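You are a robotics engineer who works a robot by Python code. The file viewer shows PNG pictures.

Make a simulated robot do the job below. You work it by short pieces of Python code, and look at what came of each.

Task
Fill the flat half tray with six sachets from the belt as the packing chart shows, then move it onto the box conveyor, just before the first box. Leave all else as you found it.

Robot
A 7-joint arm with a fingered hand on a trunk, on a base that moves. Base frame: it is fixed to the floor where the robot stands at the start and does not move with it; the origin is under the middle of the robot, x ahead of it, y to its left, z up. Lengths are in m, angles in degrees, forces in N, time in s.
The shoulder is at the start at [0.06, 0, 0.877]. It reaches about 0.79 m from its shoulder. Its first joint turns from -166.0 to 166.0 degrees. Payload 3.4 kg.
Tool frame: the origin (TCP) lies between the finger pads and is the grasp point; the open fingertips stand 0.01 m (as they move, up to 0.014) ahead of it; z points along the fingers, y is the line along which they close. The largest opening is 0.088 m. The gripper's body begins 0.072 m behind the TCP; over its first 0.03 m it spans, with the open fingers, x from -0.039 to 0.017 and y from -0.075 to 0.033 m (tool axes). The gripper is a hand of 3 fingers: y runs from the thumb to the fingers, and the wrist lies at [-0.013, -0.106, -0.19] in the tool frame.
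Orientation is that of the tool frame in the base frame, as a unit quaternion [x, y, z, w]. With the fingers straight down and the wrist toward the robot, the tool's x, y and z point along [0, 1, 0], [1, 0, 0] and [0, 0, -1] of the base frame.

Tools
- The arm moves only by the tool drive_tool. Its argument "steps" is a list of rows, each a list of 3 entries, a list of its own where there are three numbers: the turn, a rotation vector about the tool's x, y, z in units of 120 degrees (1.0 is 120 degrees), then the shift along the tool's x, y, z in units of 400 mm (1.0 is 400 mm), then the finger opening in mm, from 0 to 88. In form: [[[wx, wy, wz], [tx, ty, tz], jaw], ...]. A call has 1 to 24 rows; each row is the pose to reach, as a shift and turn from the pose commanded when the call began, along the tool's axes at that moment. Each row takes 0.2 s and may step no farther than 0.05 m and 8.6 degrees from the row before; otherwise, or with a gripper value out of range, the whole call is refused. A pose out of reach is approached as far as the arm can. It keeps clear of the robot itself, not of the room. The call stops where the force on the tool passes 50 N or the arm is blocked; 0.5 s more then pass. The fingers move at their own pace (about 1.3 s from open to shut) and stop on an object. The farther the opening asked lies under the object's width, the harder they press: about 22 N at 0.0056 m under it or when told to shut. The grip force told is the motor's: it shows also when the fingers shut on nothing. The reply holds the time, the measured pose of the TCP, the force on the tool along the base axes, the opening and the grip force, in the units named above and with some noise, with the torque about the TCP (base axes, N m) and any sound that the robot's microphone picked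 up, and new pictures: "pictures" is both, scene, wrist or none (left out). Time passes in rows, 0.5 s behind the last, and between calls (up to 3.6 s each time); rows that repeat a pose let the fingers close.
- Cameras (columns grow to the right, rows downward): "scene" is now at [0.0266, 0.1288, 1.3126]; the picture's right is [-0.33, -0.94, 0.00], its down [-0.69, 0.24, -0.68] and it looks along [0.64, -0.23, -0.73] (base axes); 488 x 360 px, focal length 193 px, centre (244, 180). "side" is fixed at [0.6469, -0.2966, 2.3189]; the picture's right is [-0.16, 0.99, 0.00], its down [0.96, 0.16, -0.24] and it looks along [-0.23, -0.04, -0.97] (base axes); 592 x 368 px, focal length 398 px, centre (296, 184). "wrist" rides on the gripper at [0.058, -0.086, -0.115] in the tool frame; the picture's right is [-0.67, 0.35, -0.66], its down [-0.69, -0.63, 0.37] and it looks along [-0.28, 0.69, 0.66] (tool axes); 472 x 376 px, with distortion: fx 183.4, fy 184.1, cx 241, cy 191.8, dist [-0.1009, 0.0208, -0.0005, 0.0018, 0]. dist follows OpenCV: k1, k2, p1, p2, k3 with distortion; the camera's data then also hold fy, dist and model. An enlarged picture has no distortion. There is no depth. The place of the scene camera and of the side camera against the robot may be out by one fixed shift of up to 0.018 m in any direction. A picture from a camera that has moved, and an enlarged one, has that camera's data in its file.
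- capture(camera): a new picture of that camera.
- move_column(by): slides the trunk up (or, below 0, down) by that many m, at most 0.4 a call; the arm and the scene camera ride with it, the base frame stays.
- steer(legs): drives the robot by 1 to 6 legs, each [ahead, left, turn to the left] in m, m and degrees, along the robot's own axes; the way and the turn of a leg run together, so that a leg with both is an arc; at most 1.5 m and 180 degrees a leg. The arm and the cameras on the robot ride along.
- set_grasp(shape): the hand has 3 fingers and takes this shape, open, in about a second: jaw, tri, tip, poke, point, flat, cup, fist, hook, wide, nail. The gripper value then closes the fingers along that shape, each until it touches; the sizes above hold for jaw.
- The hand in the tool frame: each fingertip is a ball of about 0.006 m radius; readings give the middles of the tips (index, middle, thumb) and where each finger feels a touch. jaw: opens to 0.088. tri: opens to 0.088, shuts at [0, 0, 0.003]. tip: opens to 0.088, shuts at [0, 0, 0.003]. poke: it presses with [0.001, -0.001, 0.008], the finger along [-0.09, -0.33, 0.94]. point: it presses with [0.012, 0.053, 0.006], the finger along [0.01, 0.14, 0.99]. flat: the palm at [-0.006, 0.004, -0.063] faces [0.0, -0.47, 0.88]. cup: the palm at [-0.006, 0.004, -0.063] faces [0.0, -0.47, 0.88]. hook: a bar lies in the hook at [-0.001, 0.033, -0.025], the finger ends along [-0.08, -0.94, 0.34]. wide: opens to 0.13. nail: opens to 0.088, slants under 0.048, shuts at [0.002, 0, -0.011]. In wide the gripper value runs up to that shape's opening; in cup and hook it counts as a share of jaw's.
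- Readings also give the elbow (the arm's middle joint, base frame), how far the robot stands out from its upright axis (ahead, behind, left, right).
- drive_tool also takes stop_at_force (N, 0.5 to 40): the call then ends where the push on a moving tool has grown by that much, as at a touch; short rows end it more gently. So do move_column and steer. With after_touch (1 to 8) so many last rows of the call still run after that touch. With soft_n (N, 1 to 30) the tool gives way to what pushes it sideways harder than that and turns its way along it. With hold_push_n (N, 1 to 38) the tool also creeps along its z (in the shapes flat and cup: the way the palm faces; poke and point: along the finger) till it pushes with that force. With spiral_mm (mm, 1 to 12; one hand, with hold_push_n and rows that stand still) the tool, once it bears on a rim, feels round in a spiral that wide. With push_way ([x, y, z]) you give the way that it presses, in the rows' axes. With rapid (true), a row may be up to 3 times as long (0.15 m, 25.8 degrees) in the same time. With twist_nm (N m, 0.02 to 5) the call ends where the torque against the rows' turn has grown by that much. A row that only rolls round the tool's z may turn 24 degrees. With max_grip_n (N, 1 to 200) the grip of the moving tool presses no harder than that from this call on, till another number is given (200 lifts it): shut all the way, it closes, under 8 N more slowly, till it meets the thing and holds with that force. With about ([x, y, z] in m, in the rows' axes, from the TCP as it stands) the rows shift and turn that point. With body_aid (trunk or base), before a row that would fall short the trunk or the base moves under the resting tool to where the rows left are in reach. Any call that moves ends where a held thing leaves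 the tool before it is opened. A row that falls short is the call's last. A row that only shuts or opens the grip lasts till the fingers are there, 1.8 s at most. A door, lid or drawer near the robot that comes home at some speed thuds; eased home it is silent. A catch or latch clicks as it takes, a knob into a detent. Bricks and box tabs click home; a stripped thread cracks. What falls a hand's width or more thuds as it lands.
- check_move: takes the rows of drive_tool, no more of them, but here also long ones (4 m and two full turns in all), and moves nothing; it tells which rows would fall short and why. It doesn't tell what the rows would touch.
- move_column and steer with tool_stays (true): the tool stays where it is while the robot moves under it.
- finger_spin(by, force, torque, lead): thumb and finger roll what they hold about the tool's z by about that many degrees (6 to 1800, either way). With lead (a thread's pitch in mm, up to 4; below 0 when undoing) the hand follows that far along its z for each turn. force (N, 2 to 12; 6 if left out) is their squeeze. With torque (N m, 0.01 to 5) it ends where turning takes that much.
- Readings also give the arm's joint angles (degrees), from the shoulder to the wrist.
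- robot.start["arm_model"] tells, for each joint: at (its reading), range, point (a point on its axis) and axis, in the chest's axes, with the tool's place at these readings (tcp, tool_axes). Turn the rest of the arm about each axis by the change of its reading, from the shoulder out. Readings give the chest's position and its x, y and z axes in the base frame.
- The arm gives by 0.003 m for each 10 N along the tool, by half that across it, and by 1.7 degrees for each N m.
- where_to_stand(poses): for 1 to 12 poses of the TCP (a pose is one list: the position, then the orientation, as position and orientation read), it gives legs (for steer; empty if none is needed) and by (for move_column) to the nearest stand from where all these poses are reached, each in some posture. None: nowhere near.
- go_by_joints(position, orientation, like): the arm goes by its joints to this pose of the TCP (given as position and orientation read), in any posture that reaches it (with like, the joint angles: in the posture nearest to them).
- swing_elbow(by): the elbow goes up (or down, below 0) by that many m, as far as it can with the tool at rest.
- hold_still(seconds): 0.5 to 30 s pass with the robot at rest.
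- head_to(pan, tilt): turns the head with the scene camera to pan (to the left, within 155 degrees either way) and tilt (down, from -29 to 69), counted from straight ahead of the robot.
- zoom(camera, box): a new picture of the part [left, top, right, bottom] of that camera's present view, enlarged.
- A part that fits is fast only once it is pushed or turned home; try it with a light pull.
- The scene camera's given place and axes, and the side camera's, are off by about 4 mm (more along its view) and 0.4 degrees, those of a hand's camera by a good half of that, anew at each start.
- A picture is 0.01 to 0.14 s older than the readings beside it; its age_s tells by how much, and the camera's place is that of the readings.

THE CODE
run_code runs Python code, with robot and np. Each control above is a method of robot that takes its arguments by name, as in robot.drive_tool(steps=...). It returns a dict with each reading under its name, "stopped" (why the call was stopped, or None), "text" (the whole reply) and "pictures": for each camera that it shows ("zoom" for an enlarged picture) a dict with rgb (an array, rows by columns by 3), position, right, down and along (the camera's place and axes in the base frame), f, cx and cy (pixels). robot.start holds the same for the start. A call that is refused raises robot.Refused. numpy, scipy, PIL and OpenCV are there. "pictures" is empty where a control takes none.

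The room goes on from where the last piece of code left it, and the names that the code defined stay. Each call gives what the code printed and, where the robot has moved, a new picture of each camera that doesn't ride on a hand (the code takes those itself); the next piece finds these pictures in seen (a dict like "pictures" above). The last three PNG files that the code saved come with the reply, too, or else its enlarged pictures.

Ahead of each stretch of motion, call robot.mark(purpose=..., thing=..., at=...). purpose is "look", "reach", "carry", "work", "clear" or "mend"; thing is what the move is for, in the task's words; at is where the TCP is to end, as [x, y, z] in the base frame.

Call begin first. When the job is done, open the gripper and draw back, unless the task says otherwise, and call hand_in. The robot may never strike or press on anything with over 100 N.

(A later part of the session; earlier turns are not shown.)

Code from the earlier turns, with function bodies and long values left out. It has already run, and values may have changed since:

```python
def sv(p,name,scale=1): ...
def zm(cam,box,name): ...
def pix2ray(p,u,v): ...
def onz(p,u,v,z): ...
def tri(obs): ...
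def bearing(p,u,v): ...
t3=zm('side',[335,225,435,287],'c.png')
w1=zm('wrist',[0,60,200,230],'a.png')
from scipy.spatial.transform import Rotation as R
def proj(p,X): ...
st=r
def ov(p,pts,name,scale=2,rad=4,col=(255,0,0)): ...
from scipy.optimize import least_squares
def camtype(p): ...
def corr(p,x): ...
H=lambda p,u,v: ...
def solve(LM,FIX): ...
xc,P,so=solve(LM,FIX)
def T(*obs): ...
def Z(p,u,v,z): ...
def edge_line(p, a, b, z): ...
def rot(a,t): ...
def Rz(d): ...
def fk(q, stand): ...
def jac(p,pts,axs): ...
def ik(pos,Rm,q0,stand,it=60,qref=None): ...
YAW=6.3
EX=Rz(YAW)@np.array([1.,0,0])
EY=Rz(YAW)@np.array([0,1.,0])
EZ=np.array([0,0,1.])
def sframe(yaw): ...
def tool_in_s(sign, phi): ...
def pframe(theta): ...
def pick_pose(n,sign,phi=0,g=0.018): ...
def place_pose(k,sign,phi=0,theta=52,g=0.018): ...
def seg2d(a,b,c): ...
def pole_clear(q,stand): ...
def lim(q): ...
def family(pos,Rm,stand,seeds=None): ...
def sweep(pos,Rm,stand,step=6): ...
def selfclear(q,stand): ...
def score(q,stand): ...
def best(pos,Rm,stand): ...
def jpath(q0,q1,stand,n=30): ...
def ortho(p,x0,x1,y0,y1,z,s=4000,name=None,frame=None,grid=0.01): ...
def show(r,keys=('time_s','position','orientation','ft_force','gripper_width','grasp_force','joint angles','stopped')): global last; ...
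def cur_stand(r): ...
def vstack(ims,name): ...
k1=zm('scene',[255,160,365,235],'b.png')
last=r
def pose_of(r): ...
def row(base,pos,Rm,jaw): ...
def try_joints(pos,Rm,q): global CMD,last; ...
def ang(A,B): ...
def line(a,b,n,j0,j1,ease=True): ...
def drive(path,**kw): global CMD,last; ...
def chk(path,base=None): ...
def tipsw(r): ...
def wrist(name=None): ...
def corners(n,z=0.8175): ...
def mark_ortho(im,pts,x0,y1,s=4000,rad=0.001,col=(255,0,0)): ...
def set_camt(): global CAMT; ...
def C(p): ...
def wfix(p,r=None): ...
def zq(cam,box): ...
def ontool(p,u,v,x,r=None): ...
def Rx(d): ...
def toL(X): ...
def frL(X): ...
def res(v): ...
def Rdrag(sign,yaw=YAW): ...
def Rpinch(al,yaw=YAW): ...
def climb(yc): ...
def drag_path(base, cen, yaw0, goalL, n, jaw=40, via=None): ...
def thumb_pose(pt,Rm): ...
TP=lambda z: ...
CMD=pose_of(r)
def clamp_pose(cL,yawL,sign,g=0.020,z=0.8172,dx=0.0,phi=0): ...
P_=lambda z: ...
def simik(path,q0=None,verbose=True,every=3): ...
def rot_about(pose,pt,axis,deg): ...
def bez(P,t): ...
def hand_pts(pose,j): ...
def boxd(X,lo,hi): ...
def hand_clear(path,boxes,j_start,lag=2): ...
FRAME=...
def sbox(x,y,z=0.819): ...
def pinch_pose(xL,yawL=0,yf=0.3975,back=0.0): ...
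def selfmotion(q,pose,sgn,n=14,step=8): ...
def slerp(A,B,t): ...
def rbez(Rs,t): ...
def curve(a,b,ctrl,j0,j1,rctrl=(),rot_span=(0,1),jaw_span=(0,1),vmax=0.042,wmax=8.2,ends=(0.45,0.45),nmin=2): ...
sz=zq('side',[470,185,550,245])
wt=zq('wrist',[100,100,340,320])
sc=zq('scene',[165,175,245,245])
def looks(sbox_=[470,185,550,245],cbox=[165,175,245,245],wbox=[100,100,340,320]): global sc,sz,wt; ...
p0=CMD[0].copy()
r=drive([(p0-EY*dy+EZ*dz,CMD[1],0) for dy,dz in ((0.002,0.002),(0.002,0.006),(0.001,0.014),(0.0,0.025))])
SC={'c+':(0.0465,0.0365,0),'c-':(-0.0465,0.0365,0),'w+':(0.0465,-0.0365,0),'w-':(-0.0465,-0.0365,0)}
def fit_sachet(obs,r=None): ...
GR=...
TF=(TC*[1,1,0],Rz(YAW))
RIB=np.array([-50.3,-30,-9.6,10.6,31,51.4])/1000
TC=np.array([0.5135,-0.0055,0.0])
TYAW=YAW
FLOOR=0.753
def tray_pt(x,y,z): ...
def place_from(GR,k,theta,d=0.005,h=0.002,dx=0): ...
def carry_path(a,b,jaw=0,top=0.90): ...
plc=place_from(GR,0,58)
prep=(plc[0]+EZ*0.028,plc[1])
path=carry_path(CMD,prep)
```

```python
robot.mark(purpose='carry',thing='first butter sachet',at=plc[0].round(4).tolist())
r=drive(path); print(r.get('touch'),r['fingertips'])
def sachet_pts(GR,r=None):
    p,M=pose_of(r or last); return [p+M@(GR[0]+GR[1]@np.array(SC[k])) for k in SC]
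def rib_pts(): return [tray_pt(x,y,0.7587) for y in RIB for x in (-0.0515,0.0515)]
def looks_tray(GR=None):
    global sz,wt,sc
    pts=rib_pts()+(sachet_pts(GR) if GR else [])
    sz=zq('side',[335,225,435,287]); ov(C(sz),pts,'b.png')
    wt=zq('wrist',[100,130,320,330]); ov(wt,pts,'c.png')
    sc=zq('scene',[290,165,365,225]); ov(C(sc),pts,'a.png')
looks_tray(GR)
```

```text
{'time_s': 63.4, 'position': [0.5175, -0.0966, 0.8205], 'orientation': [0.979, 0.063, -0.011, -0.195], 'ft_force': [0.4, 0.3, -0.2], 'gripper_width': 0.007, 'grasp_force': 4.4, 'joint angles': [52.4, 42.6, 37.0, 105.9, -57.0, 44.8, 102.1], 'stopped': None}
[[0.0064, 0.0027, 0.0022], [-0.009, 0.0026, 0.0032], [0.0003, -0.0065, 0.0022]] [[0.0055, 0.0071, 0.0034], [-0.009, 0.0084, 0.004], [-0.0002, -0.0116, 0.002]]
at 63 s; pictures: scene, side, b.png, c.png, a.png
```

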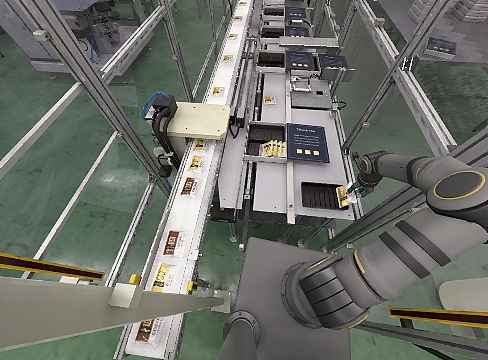

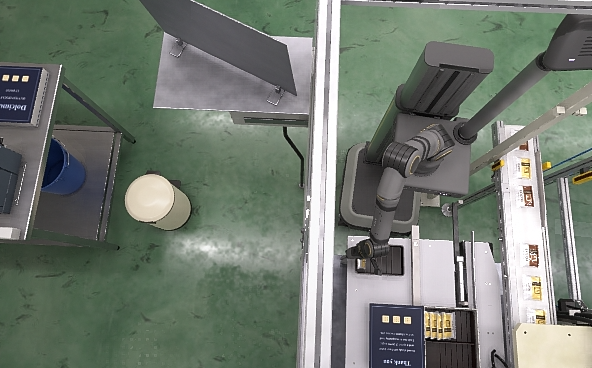

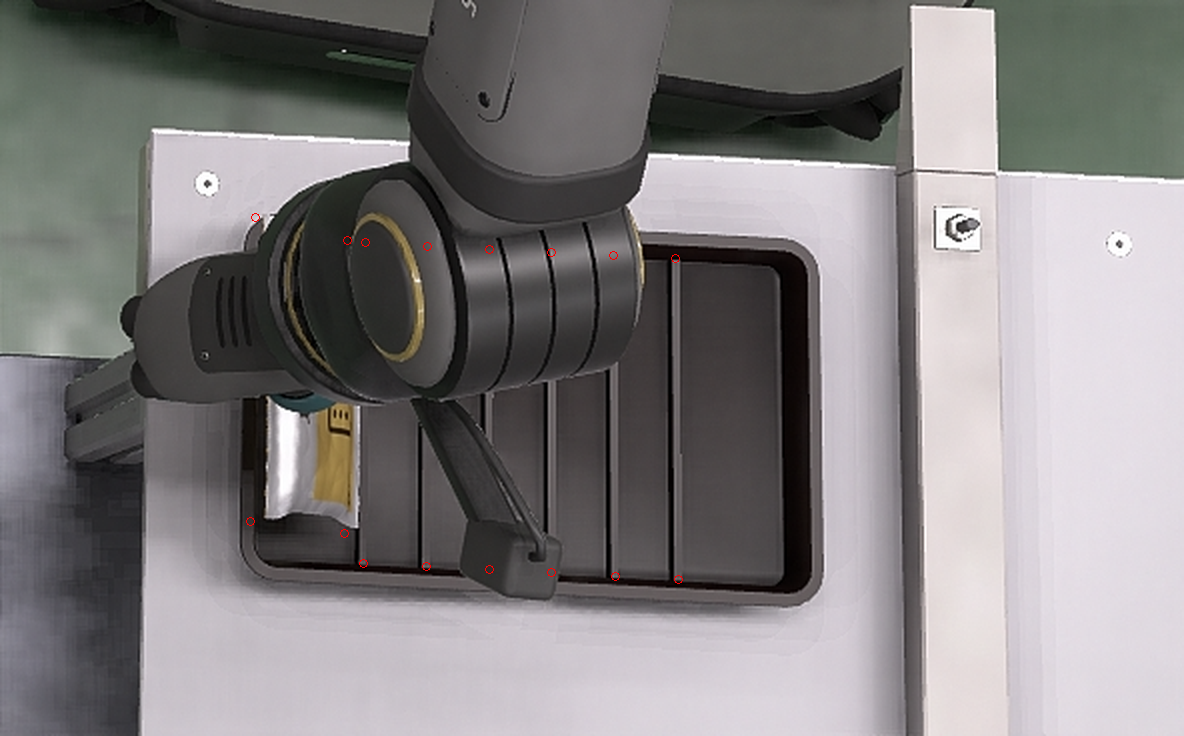

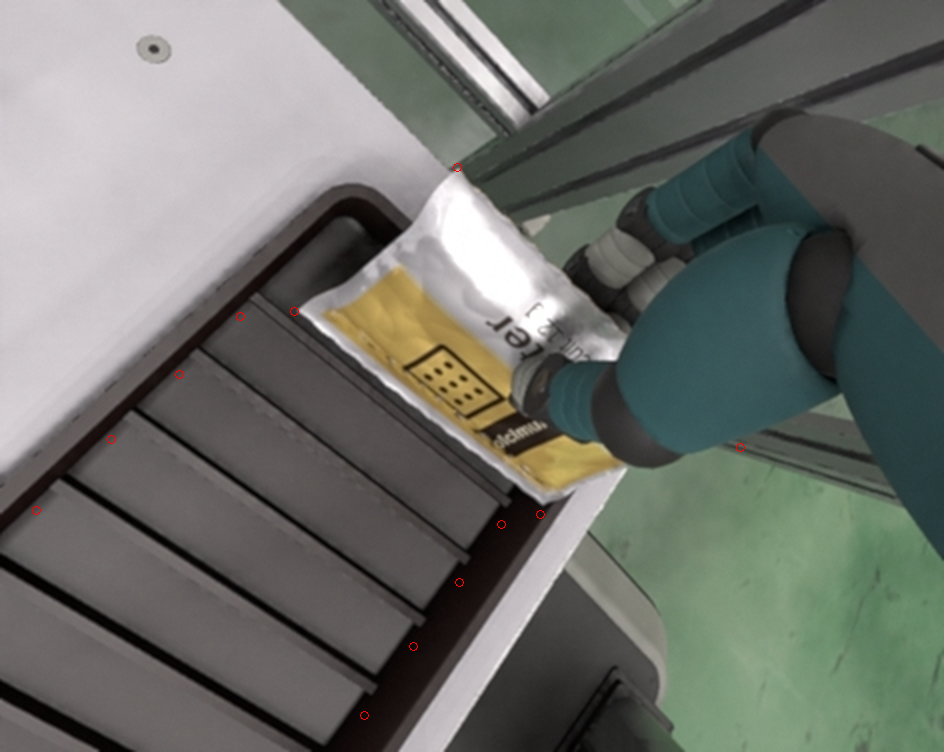

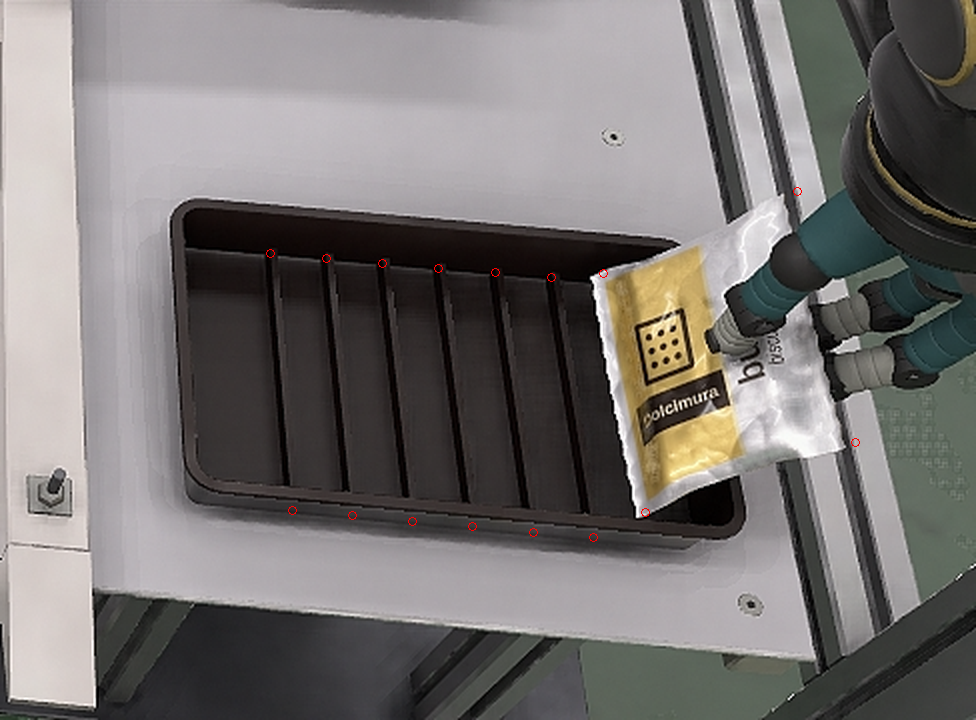

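```python
pp,MM=pose_of(st); NOM=(MM.T@(w1['position']-pp), MM.T@np.array([w1['right'],w1['down'],w1['along']]).T); print(NOM[0])
def now_pose():
    w=robot.capture(camera='wrist')['pictures']['wrist']; A=np.array([w['right'],w['down'],w['along']]).T
    M=R.from_matrix(A@NOM[1].T).as_matrix(); return w['position']-M@NOM[0],M
p_,M_=now_pose(); print(p_,CMD[0],pose_of(last)[0],ang(M_,CMD[1]))
def refresh():
    global last
    p_,M_=now_pose(); d=p_-np.array(last['position']); last=dict(last); last['position']=p_.tolist(); last['orientation']=R.from_matrix(M_).as_quat().tolist(); print('at rest',p_,'vs reading',(d*1000).round(1),'vs cmd',((p_-CMD[0])*1000).round(1))
refresh(); looks_tray(GR)
```

```text
[ 0.057  -0.0838 -0.1148]
[ 0.5196 -0.0944  0.8214] [ 0.5205 -0.0931  0.8247] [ 0.5175 -0.0966  0.8205] 0.09977418989366865
at rest [ 0.5196 -0.0944  0.8214] vs reading [2.1 2.2 0.9] vs cmd [-0.9 -1.3 -3.3]
at 63 s; pictures: b.png, c.png, a.png
```

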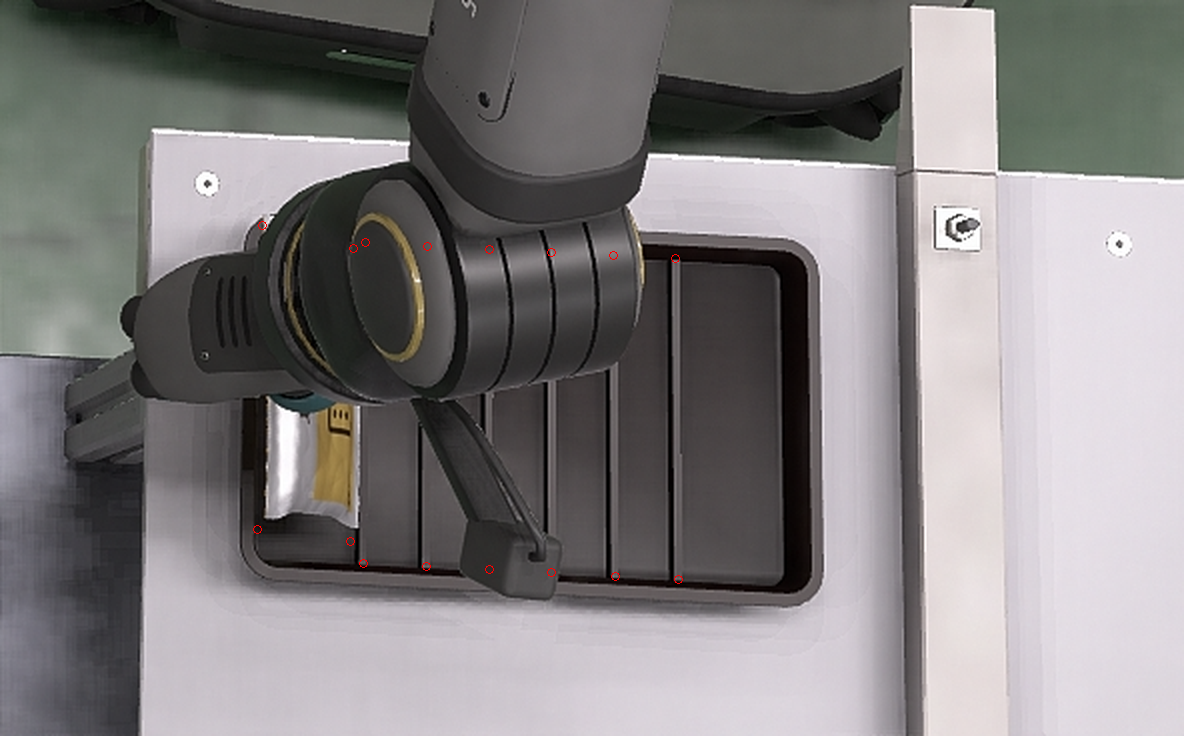

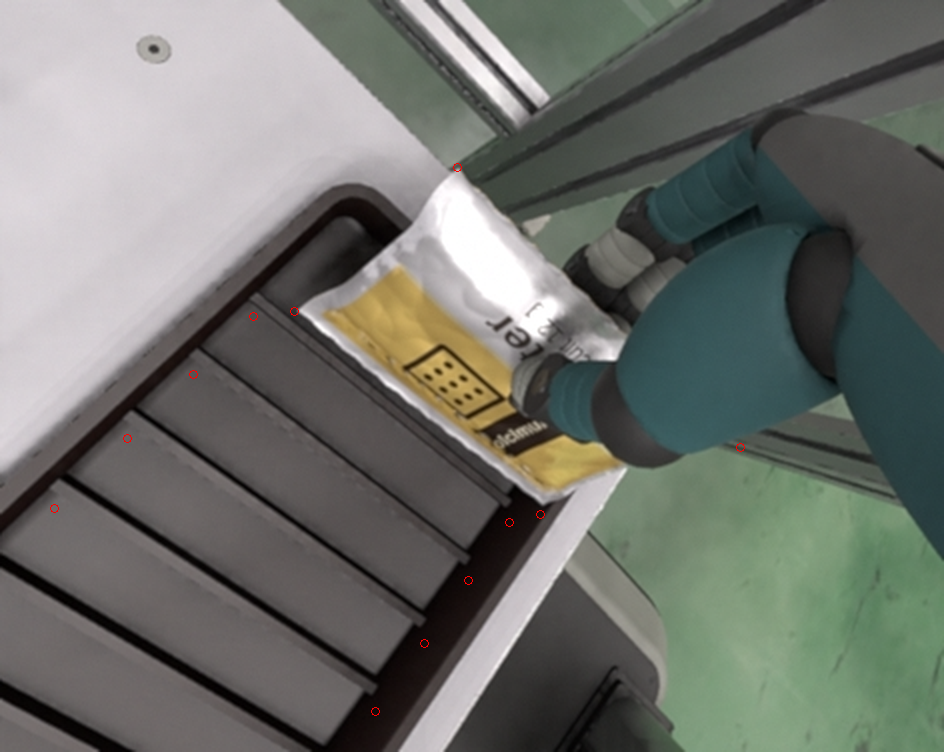

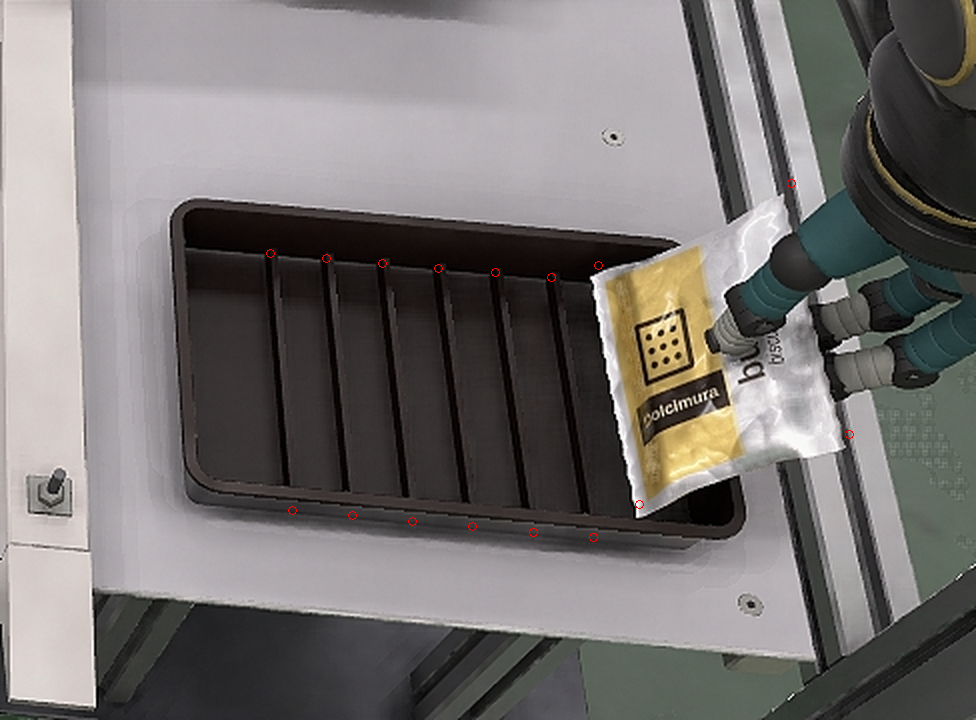

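```python
last=r
def fit_world(obs,c0,S0):
    def res(v):
        Bm=R.from_rotvec(v[3:]).as_matrix()@S0; out=[]
        for k,pic,u,vv in obs:
            X=v[:3]+Bm@np.array(SC[k]); q=C(pic); out+=list((proj(q,X)*2-[u,vv])/2/pic['f']*np.linalg.norm(X-q['position'])/0.001)
        return np.r_[out,(v[:3]-c0)/0.01,v[3:]/0.15]
    so=least_squares(res,np.r_[c0,0,0,0]); v=so.x; S=R.from_rotvec(v[3:]).as_matrix()@S0
    print('res',so.fun[:-6].round(1)); return v[:3],S
def toT(X): return Rz(TYAW).T@(np.asarray(X)-TC)
def report(c,S):
    for k in SC: print(k,(toT(c+S@SC[k])*1000).round(1))
    print('tilt',np.degrees(np.arccos(S[2,2])).round(1))
p,M=pose_of(last); c,S=fit_world([('c+',sz,358,528),('c+',sc,591,275),('w+',sz,264,517),('w+',sc,781,195),('w-',sz,263,213),('w-',sc,845,449),('c-',sc,637,518)],p+M@GR[0],M@GR[1])
report(c,S); print('model'); report(p+M@GR[0],M@GR[1])
# wrist camera pose from the ribs
def pnp(pic,obs):
    def res(v):
        q=dict(pic); A=np.array([pic['right'],pic['down'],pic['along']]).T@R.from_rotvec(v[3:]).as_matrix(); q.update(position=pic['position']+v[:3],right=A[:,0],down=A[:,1],along=A[:,2])
        return np.r_[np.concatenate([(proj(q,X)*2-[u,vv])/2 for X,u,vv in obs]),v[:3]/0.01,v[3:]/0.005]
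    so=least_squares(res,np.zeros(6)); print('shift mm',(so.x[:3]*1000).round(1),'rot',np.degrees(so.x[3:]).round(2),so.fun[:-6].round(1)); return so.x
wt0=wfix(wt,last); rp=rib_pts()
v=pnp(wt0,[(rp[1],252,296),(rp[3],193,349),(rp[5],126,412),(rp[7],54,483),(rp[0],507,504),(rp[2],466,560),(rp[4],420,622),(rp[6],372,690),(P['S2'],153,49)])
```

```text
res [ 0.   0.4 -0.1  0.7  0.6  0.2  0.8 -0.1 -0.   0.2  0.1  0.  -0.2  0.1]
c+ [ 41.5 -55.2 777.9]
c- [-51.5 -57.3 776.8]
w+ [ 41.6 -93.7 840. ]
w- [-51.4 -95.8 838.8]
tilt 58.2
model
c+ [ 42.9 -59.8 778.6]
c- [-50.1 -59.7 778.9]
w+ [ 43.2 -98.5 840.5]
w- [-49.8 -98.4 840.8]
tilt 58.0
shift mm [-2.8  5.8  1.3] rot [ 0.08 -0.04 -0.13] [-0.1 -0.6 -0.6  1.1 -0.2  0.8 -0.4 -0.6 -0.1 -0.3 -0.1  0.1  0.5  0.1  0.4 -0.5  0.5 -0. ]
at 63 s; pictures: none, as the robot has not moved
```

```python
BIAS=c-(p+M@GR[0]); print(BIAS)
tgt=(np.array([0.5235,-0.0945,0.7995]),Rz(-1.2)@CMD[1])
path=[(np.array([tgt[0][0],tgt[0][1],z]),tgt[1],0) for z in (0.820,0.812,0.805,0.801,0.7995)]
r=drive(path); print(r.get('touch'))
p,M=pose_of(last); report(p+BIAS+M@GR[0],M@GR[1])
def looks_tray(GR=None):
    global sz,wt,sc
    pts=rib_pts()+([x+BIAS for x in sachet_pts(GR)] if GR else [])
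    sz=zq('side',[335,225,435,287]); ov(C(sz),pts,'b.png')
    wt=zq('wrist',[100,130,320,330]); sv(wt,'c.png',2)
    sc=zq('scene',[290,165,365,225]); ov(C(sc),pts,'a.png')
looks_tray(GR)
```

```text
[-0.0019  0.0034 -0.0013]
{'time_s': 64.7, 'position': [0.5203, -0.0959, 0.7976], 'orientation': [0.98, 0.051, -0.008, -0.194], 'ft_force': [0.0, 0.4, 0.6], 'gripper_width': 0.007, 'grasp_force': 4.1, 'joint angles': [50.6, 47.0, 35.4, 104.1, -60.7, 43.9, 106.4], 'stopped': None}
[[0.0047, 0.0026, 0.0024], [-0.0089, 0.0023, 0.0035], [0.0007, -0.0063, 0.0032]]
c+ [ 45.1 -57.1 754.3]
c- [-47.9 -54.8 754.6]
w+ [ 44.3 -95.7 816.3]
w- [-48.7 -93.3 816.6]
tilt 58.1
at 65 s; pictures: scene, side, b.png, c.png, a.png
```

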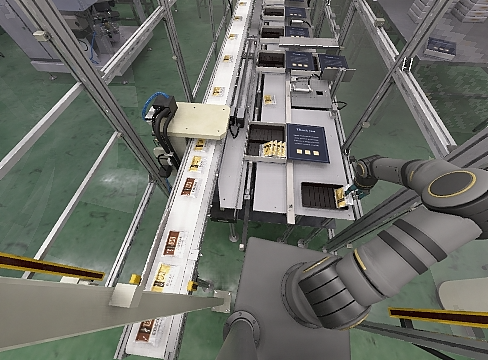

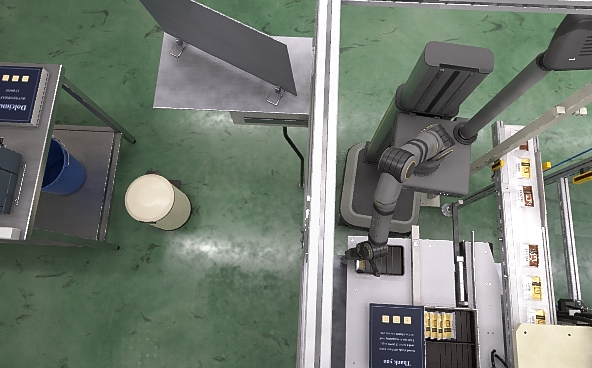

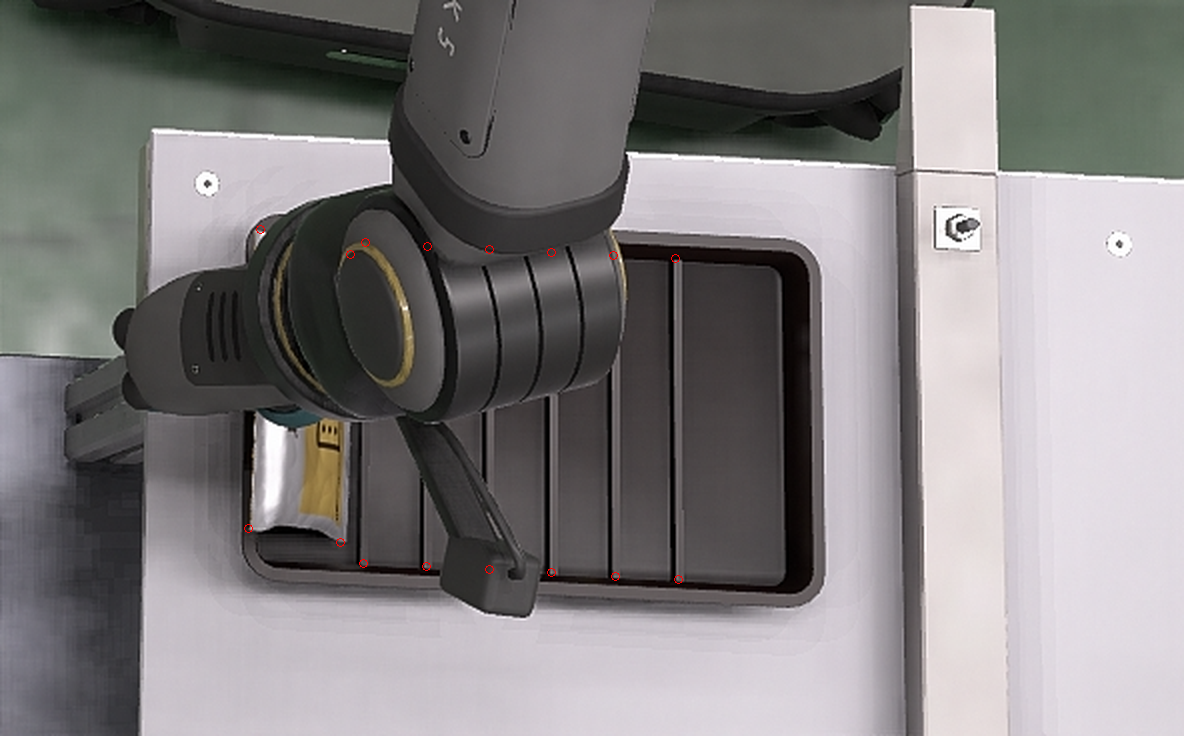

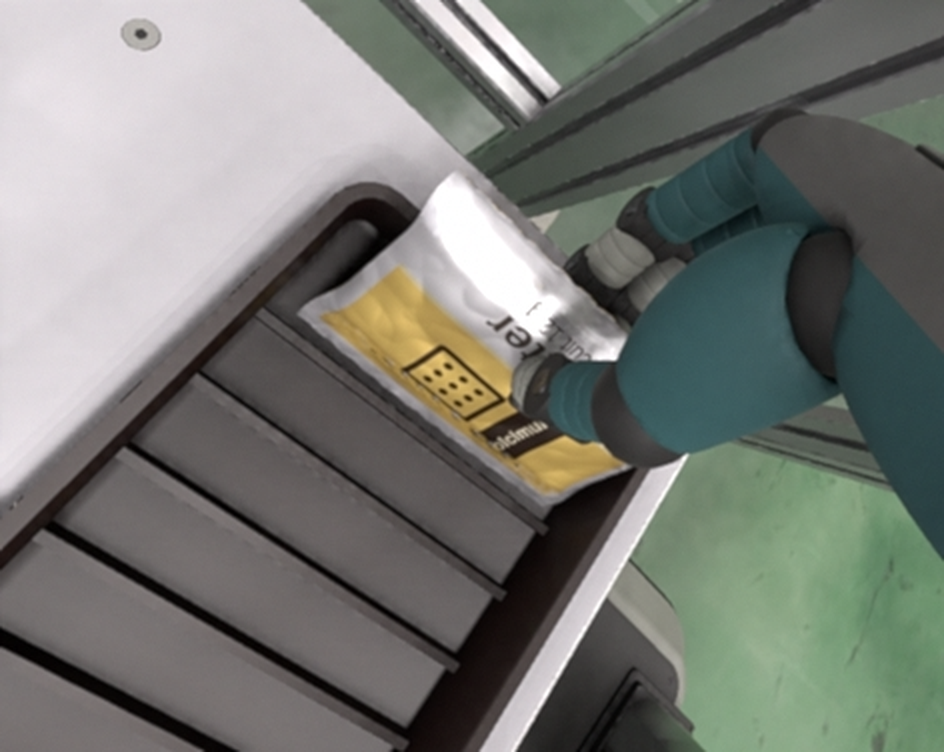

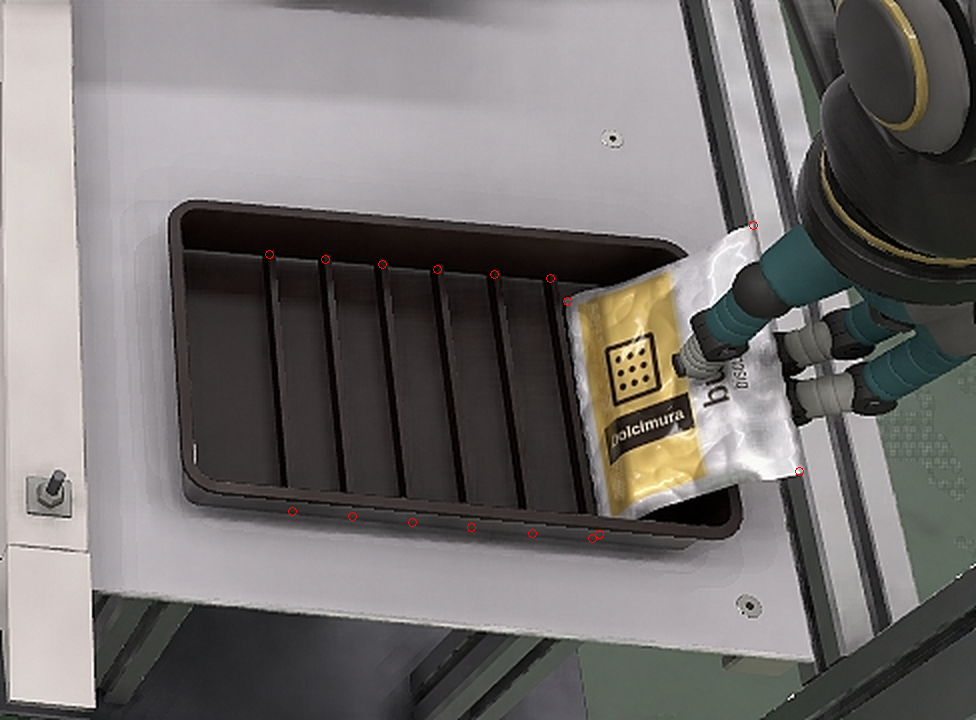

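```python
def release_path(a,lean,jaw=24,dist=0.034):
    t=np.radians(lean); u=Rz(TYAW)@np.array([0,-np.cos(t),np.sin(t)])
    return [(a[0],a[1],jaw)]+[(a[0]+u*s_*dist,a[1],jaw) for s_ in (0.2,0.55,1.0)]
rel=release_path(CMD,48)
cL=toL([0.4146,0.5362,0])[:2]; yL=-3.4; print(cL)
pos,Rm=clamp_pose(cL,yL,1,dx=0.0,phi=1); hov=(np.array([pos[0],pos[1],0.836]),Rm)
a=rel[-1][:2]
tr=curve(a,hov,[a[0]+[0,0,0.11],hov[0]+[0,-0.02,0.10]],24,99,jaw_span=(0.05,0.5),vmax=0.046,ends=(0.55,0.25))
path=rel+tr; print(len(path),chk(path)); simik(path,every=4)
print(hand_clear(tr,FRAME+[sbox(0.588,0.487,0.8165),sbox(0.47,0.488,0.8165),((0.54,-0.15,0.75),(0.63,-0.10,0.81))],24))
```

```text
[0.4709 0.4875]
22 every row is in reach
fingertips at the last pose, as now bent (base frame): [[0.419, 0.566, 0.831], [0.422, 0.552, 0.83], [0.402, 0.559, 0.832]]
0 [ 50.  47.  36. 104. -61.  44. 106.] err 0.0000 pole 0.251 elb [ 0.28 -0.08  1.23] wr [ 0.51 -0.07  1.02]
4 [ 56.  41.  40. 105. -57.  46.  97.] err 0.0000 pole 0.251 elb [ 0.25 -0.07  1.25] wr [ 0.5  -0.08  1.06]
8 [ 51.  20.  56. 127. -56.  39. 101.] err 0.0000 pole 0.251 elb [0.22 0.01 1.31] wr [0.45 0.08 1.11]
12 [ 25.  21.  62. 127. -64.  49. 119.] err 0.0000 pole 0.251 elb [0.24 0.05 1.31] wr [0.39 0.25 1.11]
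16 [-12.  43.  56. 106. -78.  66. 123.] err 0.0000 pole 0.211 elb [0.31 0.14 1.25] wr [0.34 0.41 1.09]
20 [-40.  65.  48.  74. -92.  68. 106.] err 0.0000 pole 0.192 elb [0.3  0.25 1.16] wr [0.31 0.54 1.03]
21 [-40.  66.  48.  74. -93.  67. 105.] err 0.0000 pole 0.191 elb [0.3  0.25 1.15] wr [0.31 0.54 1.02]
[ 41  44  55  67  88 117 133 135 136 137 132 111  86  68  50  33  15   6]
at 65 s; pictures: scene, side
```

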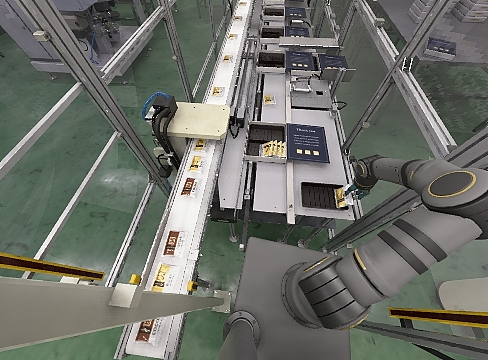

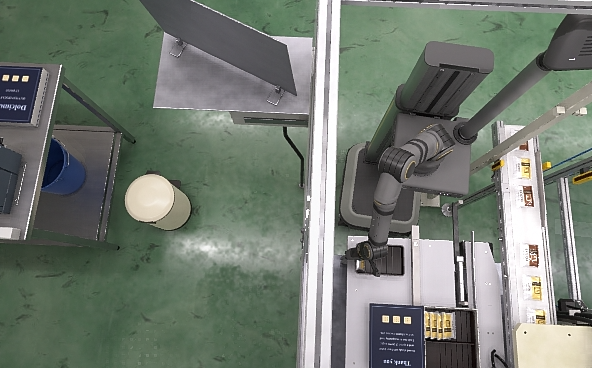

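```python
robot.mark(purpose='clear',thing='first butter sachet',at=rel[-1][0].round(4).tolist())
r=drive(rel); print(r.get('touch'),r['fingertips'])
if not r['stopped'] and r.get('touch') is None:
    hov=(np.array([pos[0],pos[1],0.840]),Rm); a=CMD
    tr=curve(a,hov,[a[0]+[0,0,0.11],hov[0]+[0,-0.02,0.10]],24,99,jaw_span=(0.05,0.5),vmax=0.046,ends=(0.5,0.25))
    robot.mark(purpose='reach',thing='first cocoa sachet',at=pos.round(4).tolist())
    r=drive(tr); print(r['fingertips'],[toL(t) for t in tipsw(r)],r['position']-CMD[0])
    wt=zq('wrist',[100,130,320,350]); ov(wt,tipsw(last),'c.png')
    sz=zq('side',[500,220,590,280]); ov(C(sz),tipsw(last),'b.png')
sc=zq('scene',[290,165,365,225]); ov(C(sc),rib_pts(),'a.png')
```

```text
{'time_s': 66.9, 'position': [0.5225, -0.1191, 0.8244], 'orientation': [0.98, 0.051, -0.007, -0.194], 'ft_force': [0.5, -0.1, 1.1], 'gripper_width': 0.0249, 'grasp_force': 0.0, 'joint angles': [54.3, 44.7, 37.3, 102.0, -56.6, 46.4, 99.3], 'stopped': None}
None [[0.0042, 0.0174, 0.0026], [-0.008, 0.0186, 0.0035], [0.0003, -0.0183, 0.0026]]
{'time_s': 71.7, 'position': [0.4147, 0.5621, 0.8377], 'orientation': [0.657, 0.754, 0.0, 0.013], 'ft_force': [0.5, 0.6, -0.2], 'gripper_width': 0.098, 'grasp_force': 0.1, 'joint angles': [-40.5, 65.7, 47.1, 73.6, -91.6, 66.1, 104.7], 'stopped': None}
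[[0.0054, 0.055, -0.0006], [-0.01, 0.0563, 0.0014], [-0.0006, -0.0549, -0.002]] [array([0.5287, 0.5201, 0.8391]), array([0.5304, 0.5047, 0.8375]), array([0.419 , 0.5111, 0.8388])] [ 0.0017  0.0015 -0.0023]
at 72 s; pictures: scene, side, c.png, b.png, a.png
```

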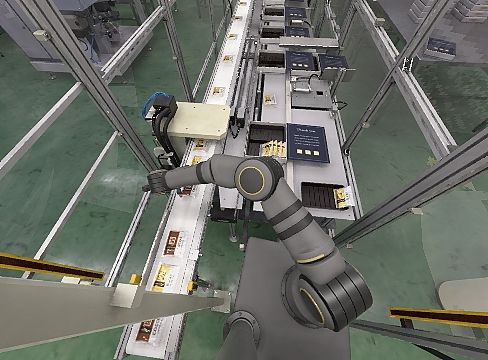

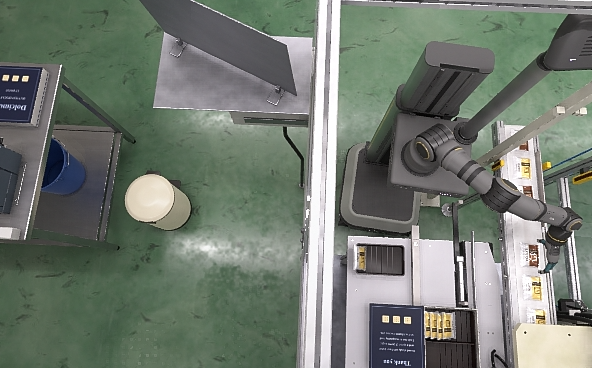

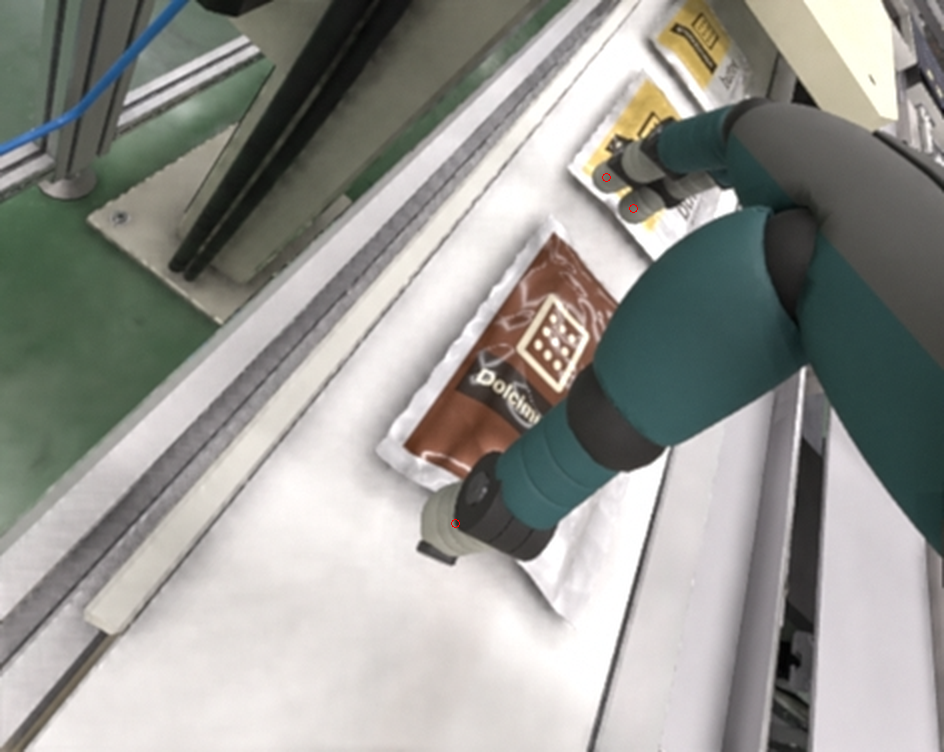

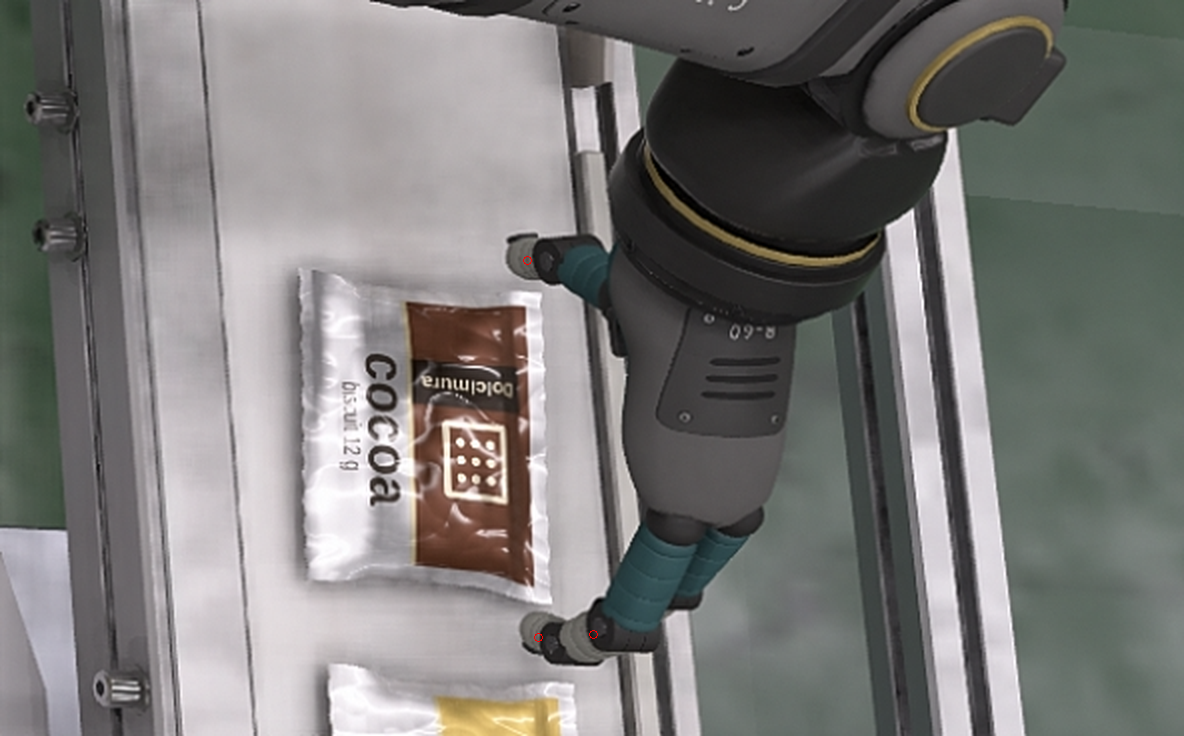

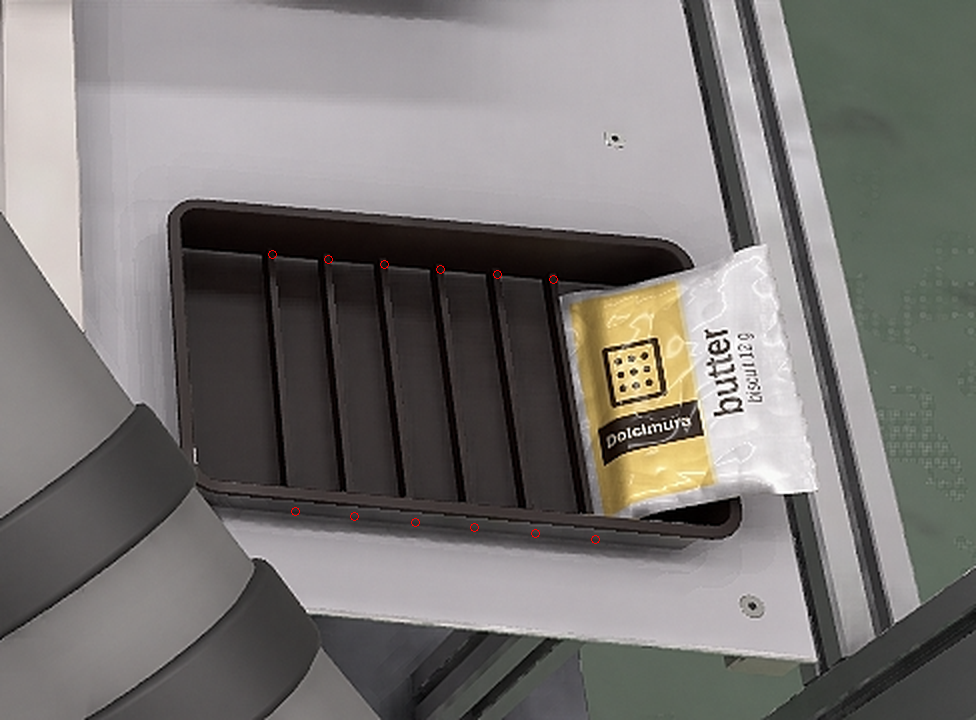

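```python
P_=lambda z:np.array([pos[0]-0.0007,pos[1]-0.0005,z])
r=drive([(P_(z),Rm,103) for z in (0.836,0.829,0.823,0.8195,0.818)]); print(r.get('touch'),r['fingertips'],[toL(t) for t in tipsw(r)],r['position']-CMD[0])
wt=zq('wrist',[100,130,320,350]); ov(wt,tipsw(last),'c.png')
```

```text
{'time_s': 73.0, 'position': [0.4117, 0.56, 0.8171], 'orientation': [0.657, 0.754, -0.001, 0.012], 'ft_force': [0.1, 0.6, -0.5], 'gripper_width': 0.1006, 'grasp_force': 0.1, 'joint angles': [-41.4, 67.5, 45.4, 73.7, -92.9, 64.8, 106.9], 'stopped': None}
None [[0.0049, 0.0567, -0.0016], [-0.0098, 0.0573, 0.0], [-0.0001, -0.0578, -0.0022]] [array([0.5272, 0.5179, 0.8194]), array([0.5282, 0.5032, 0.8181]), array([0.4129, 0.5098, 0.8185])] [-0.0006 -0.0001 -0.0009]
at 73 s; pictures: scene, side, c.png
```

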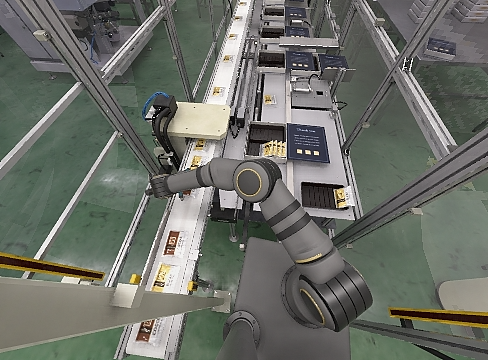

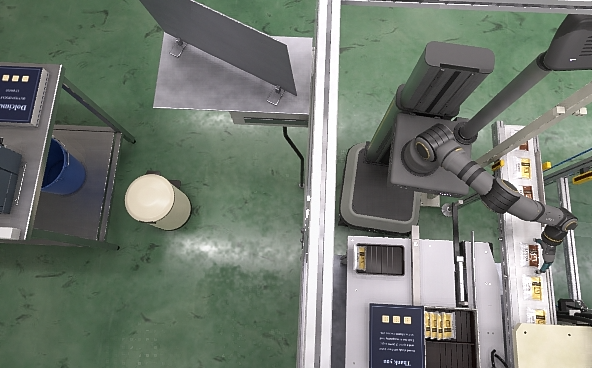

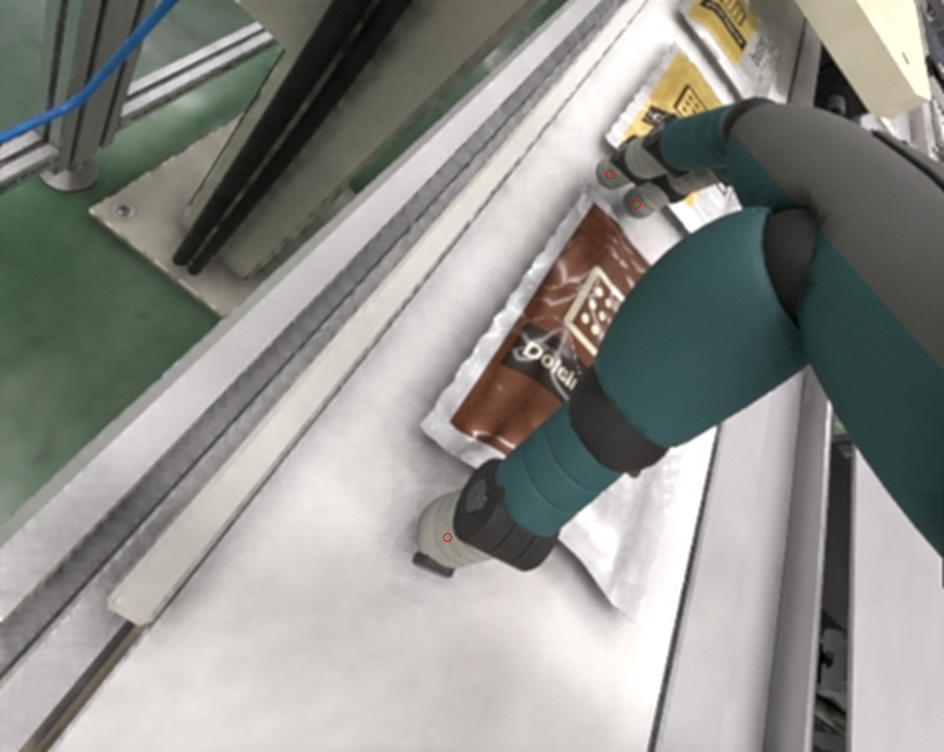

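```python
p1=CMD[0]+[0,0,0.0006]+EX*0.001+EY*0.0005
r=drive([(p1,CMD[1],80),(p1,CMD[1],80),(p1,CMD[1],80)],max_grip_n=3); print(r.get('touch'),r['fingertips'],[toL(t) for t in tipsw(r)],r['position']-CMD[0])
wt=zq('wrist',[100,130,320,350]); ov(wt,tipsw(last),'c.png')
sz=zq('side',[500,220,590,280]); ov(C(sz),tipsw(last),'b.png')
```

```text
{'time_s': 74.1, 'position': [0.4128, 0.5587, 0.8169], 'orientation': [0.657, 0.754, 0.0, 0.014], 'ft_force': [0.4, 1.2, 1.5], 'gripper_width': 0.0907, 'grasp_force': 2.8, 'joint angles': [-41.4, 67.4, 45.4, 73.7, -92.9, 64.8, 106.8], 'stopped': None}
[[0.0044, 0.0456, 0.0039], [-0.0059, 0.0531, 0.0086], [-0.001, -0.0468, 0.0007]] [[0.006, 0.0492, 0.002], [-0.0099, 0.0503, 0.0027], [-0.0001, -0.0524, -0.0004]] [array([0.5207, 0.5173, 0.8157]), array([0.5222, 0.5015, 0.8153]), array([0.4192, 0.5085, 0.8163])] [-0.0004 -0.002  -0.0017]
at 74 s; pictures: scene, side, c.png, b.png
```

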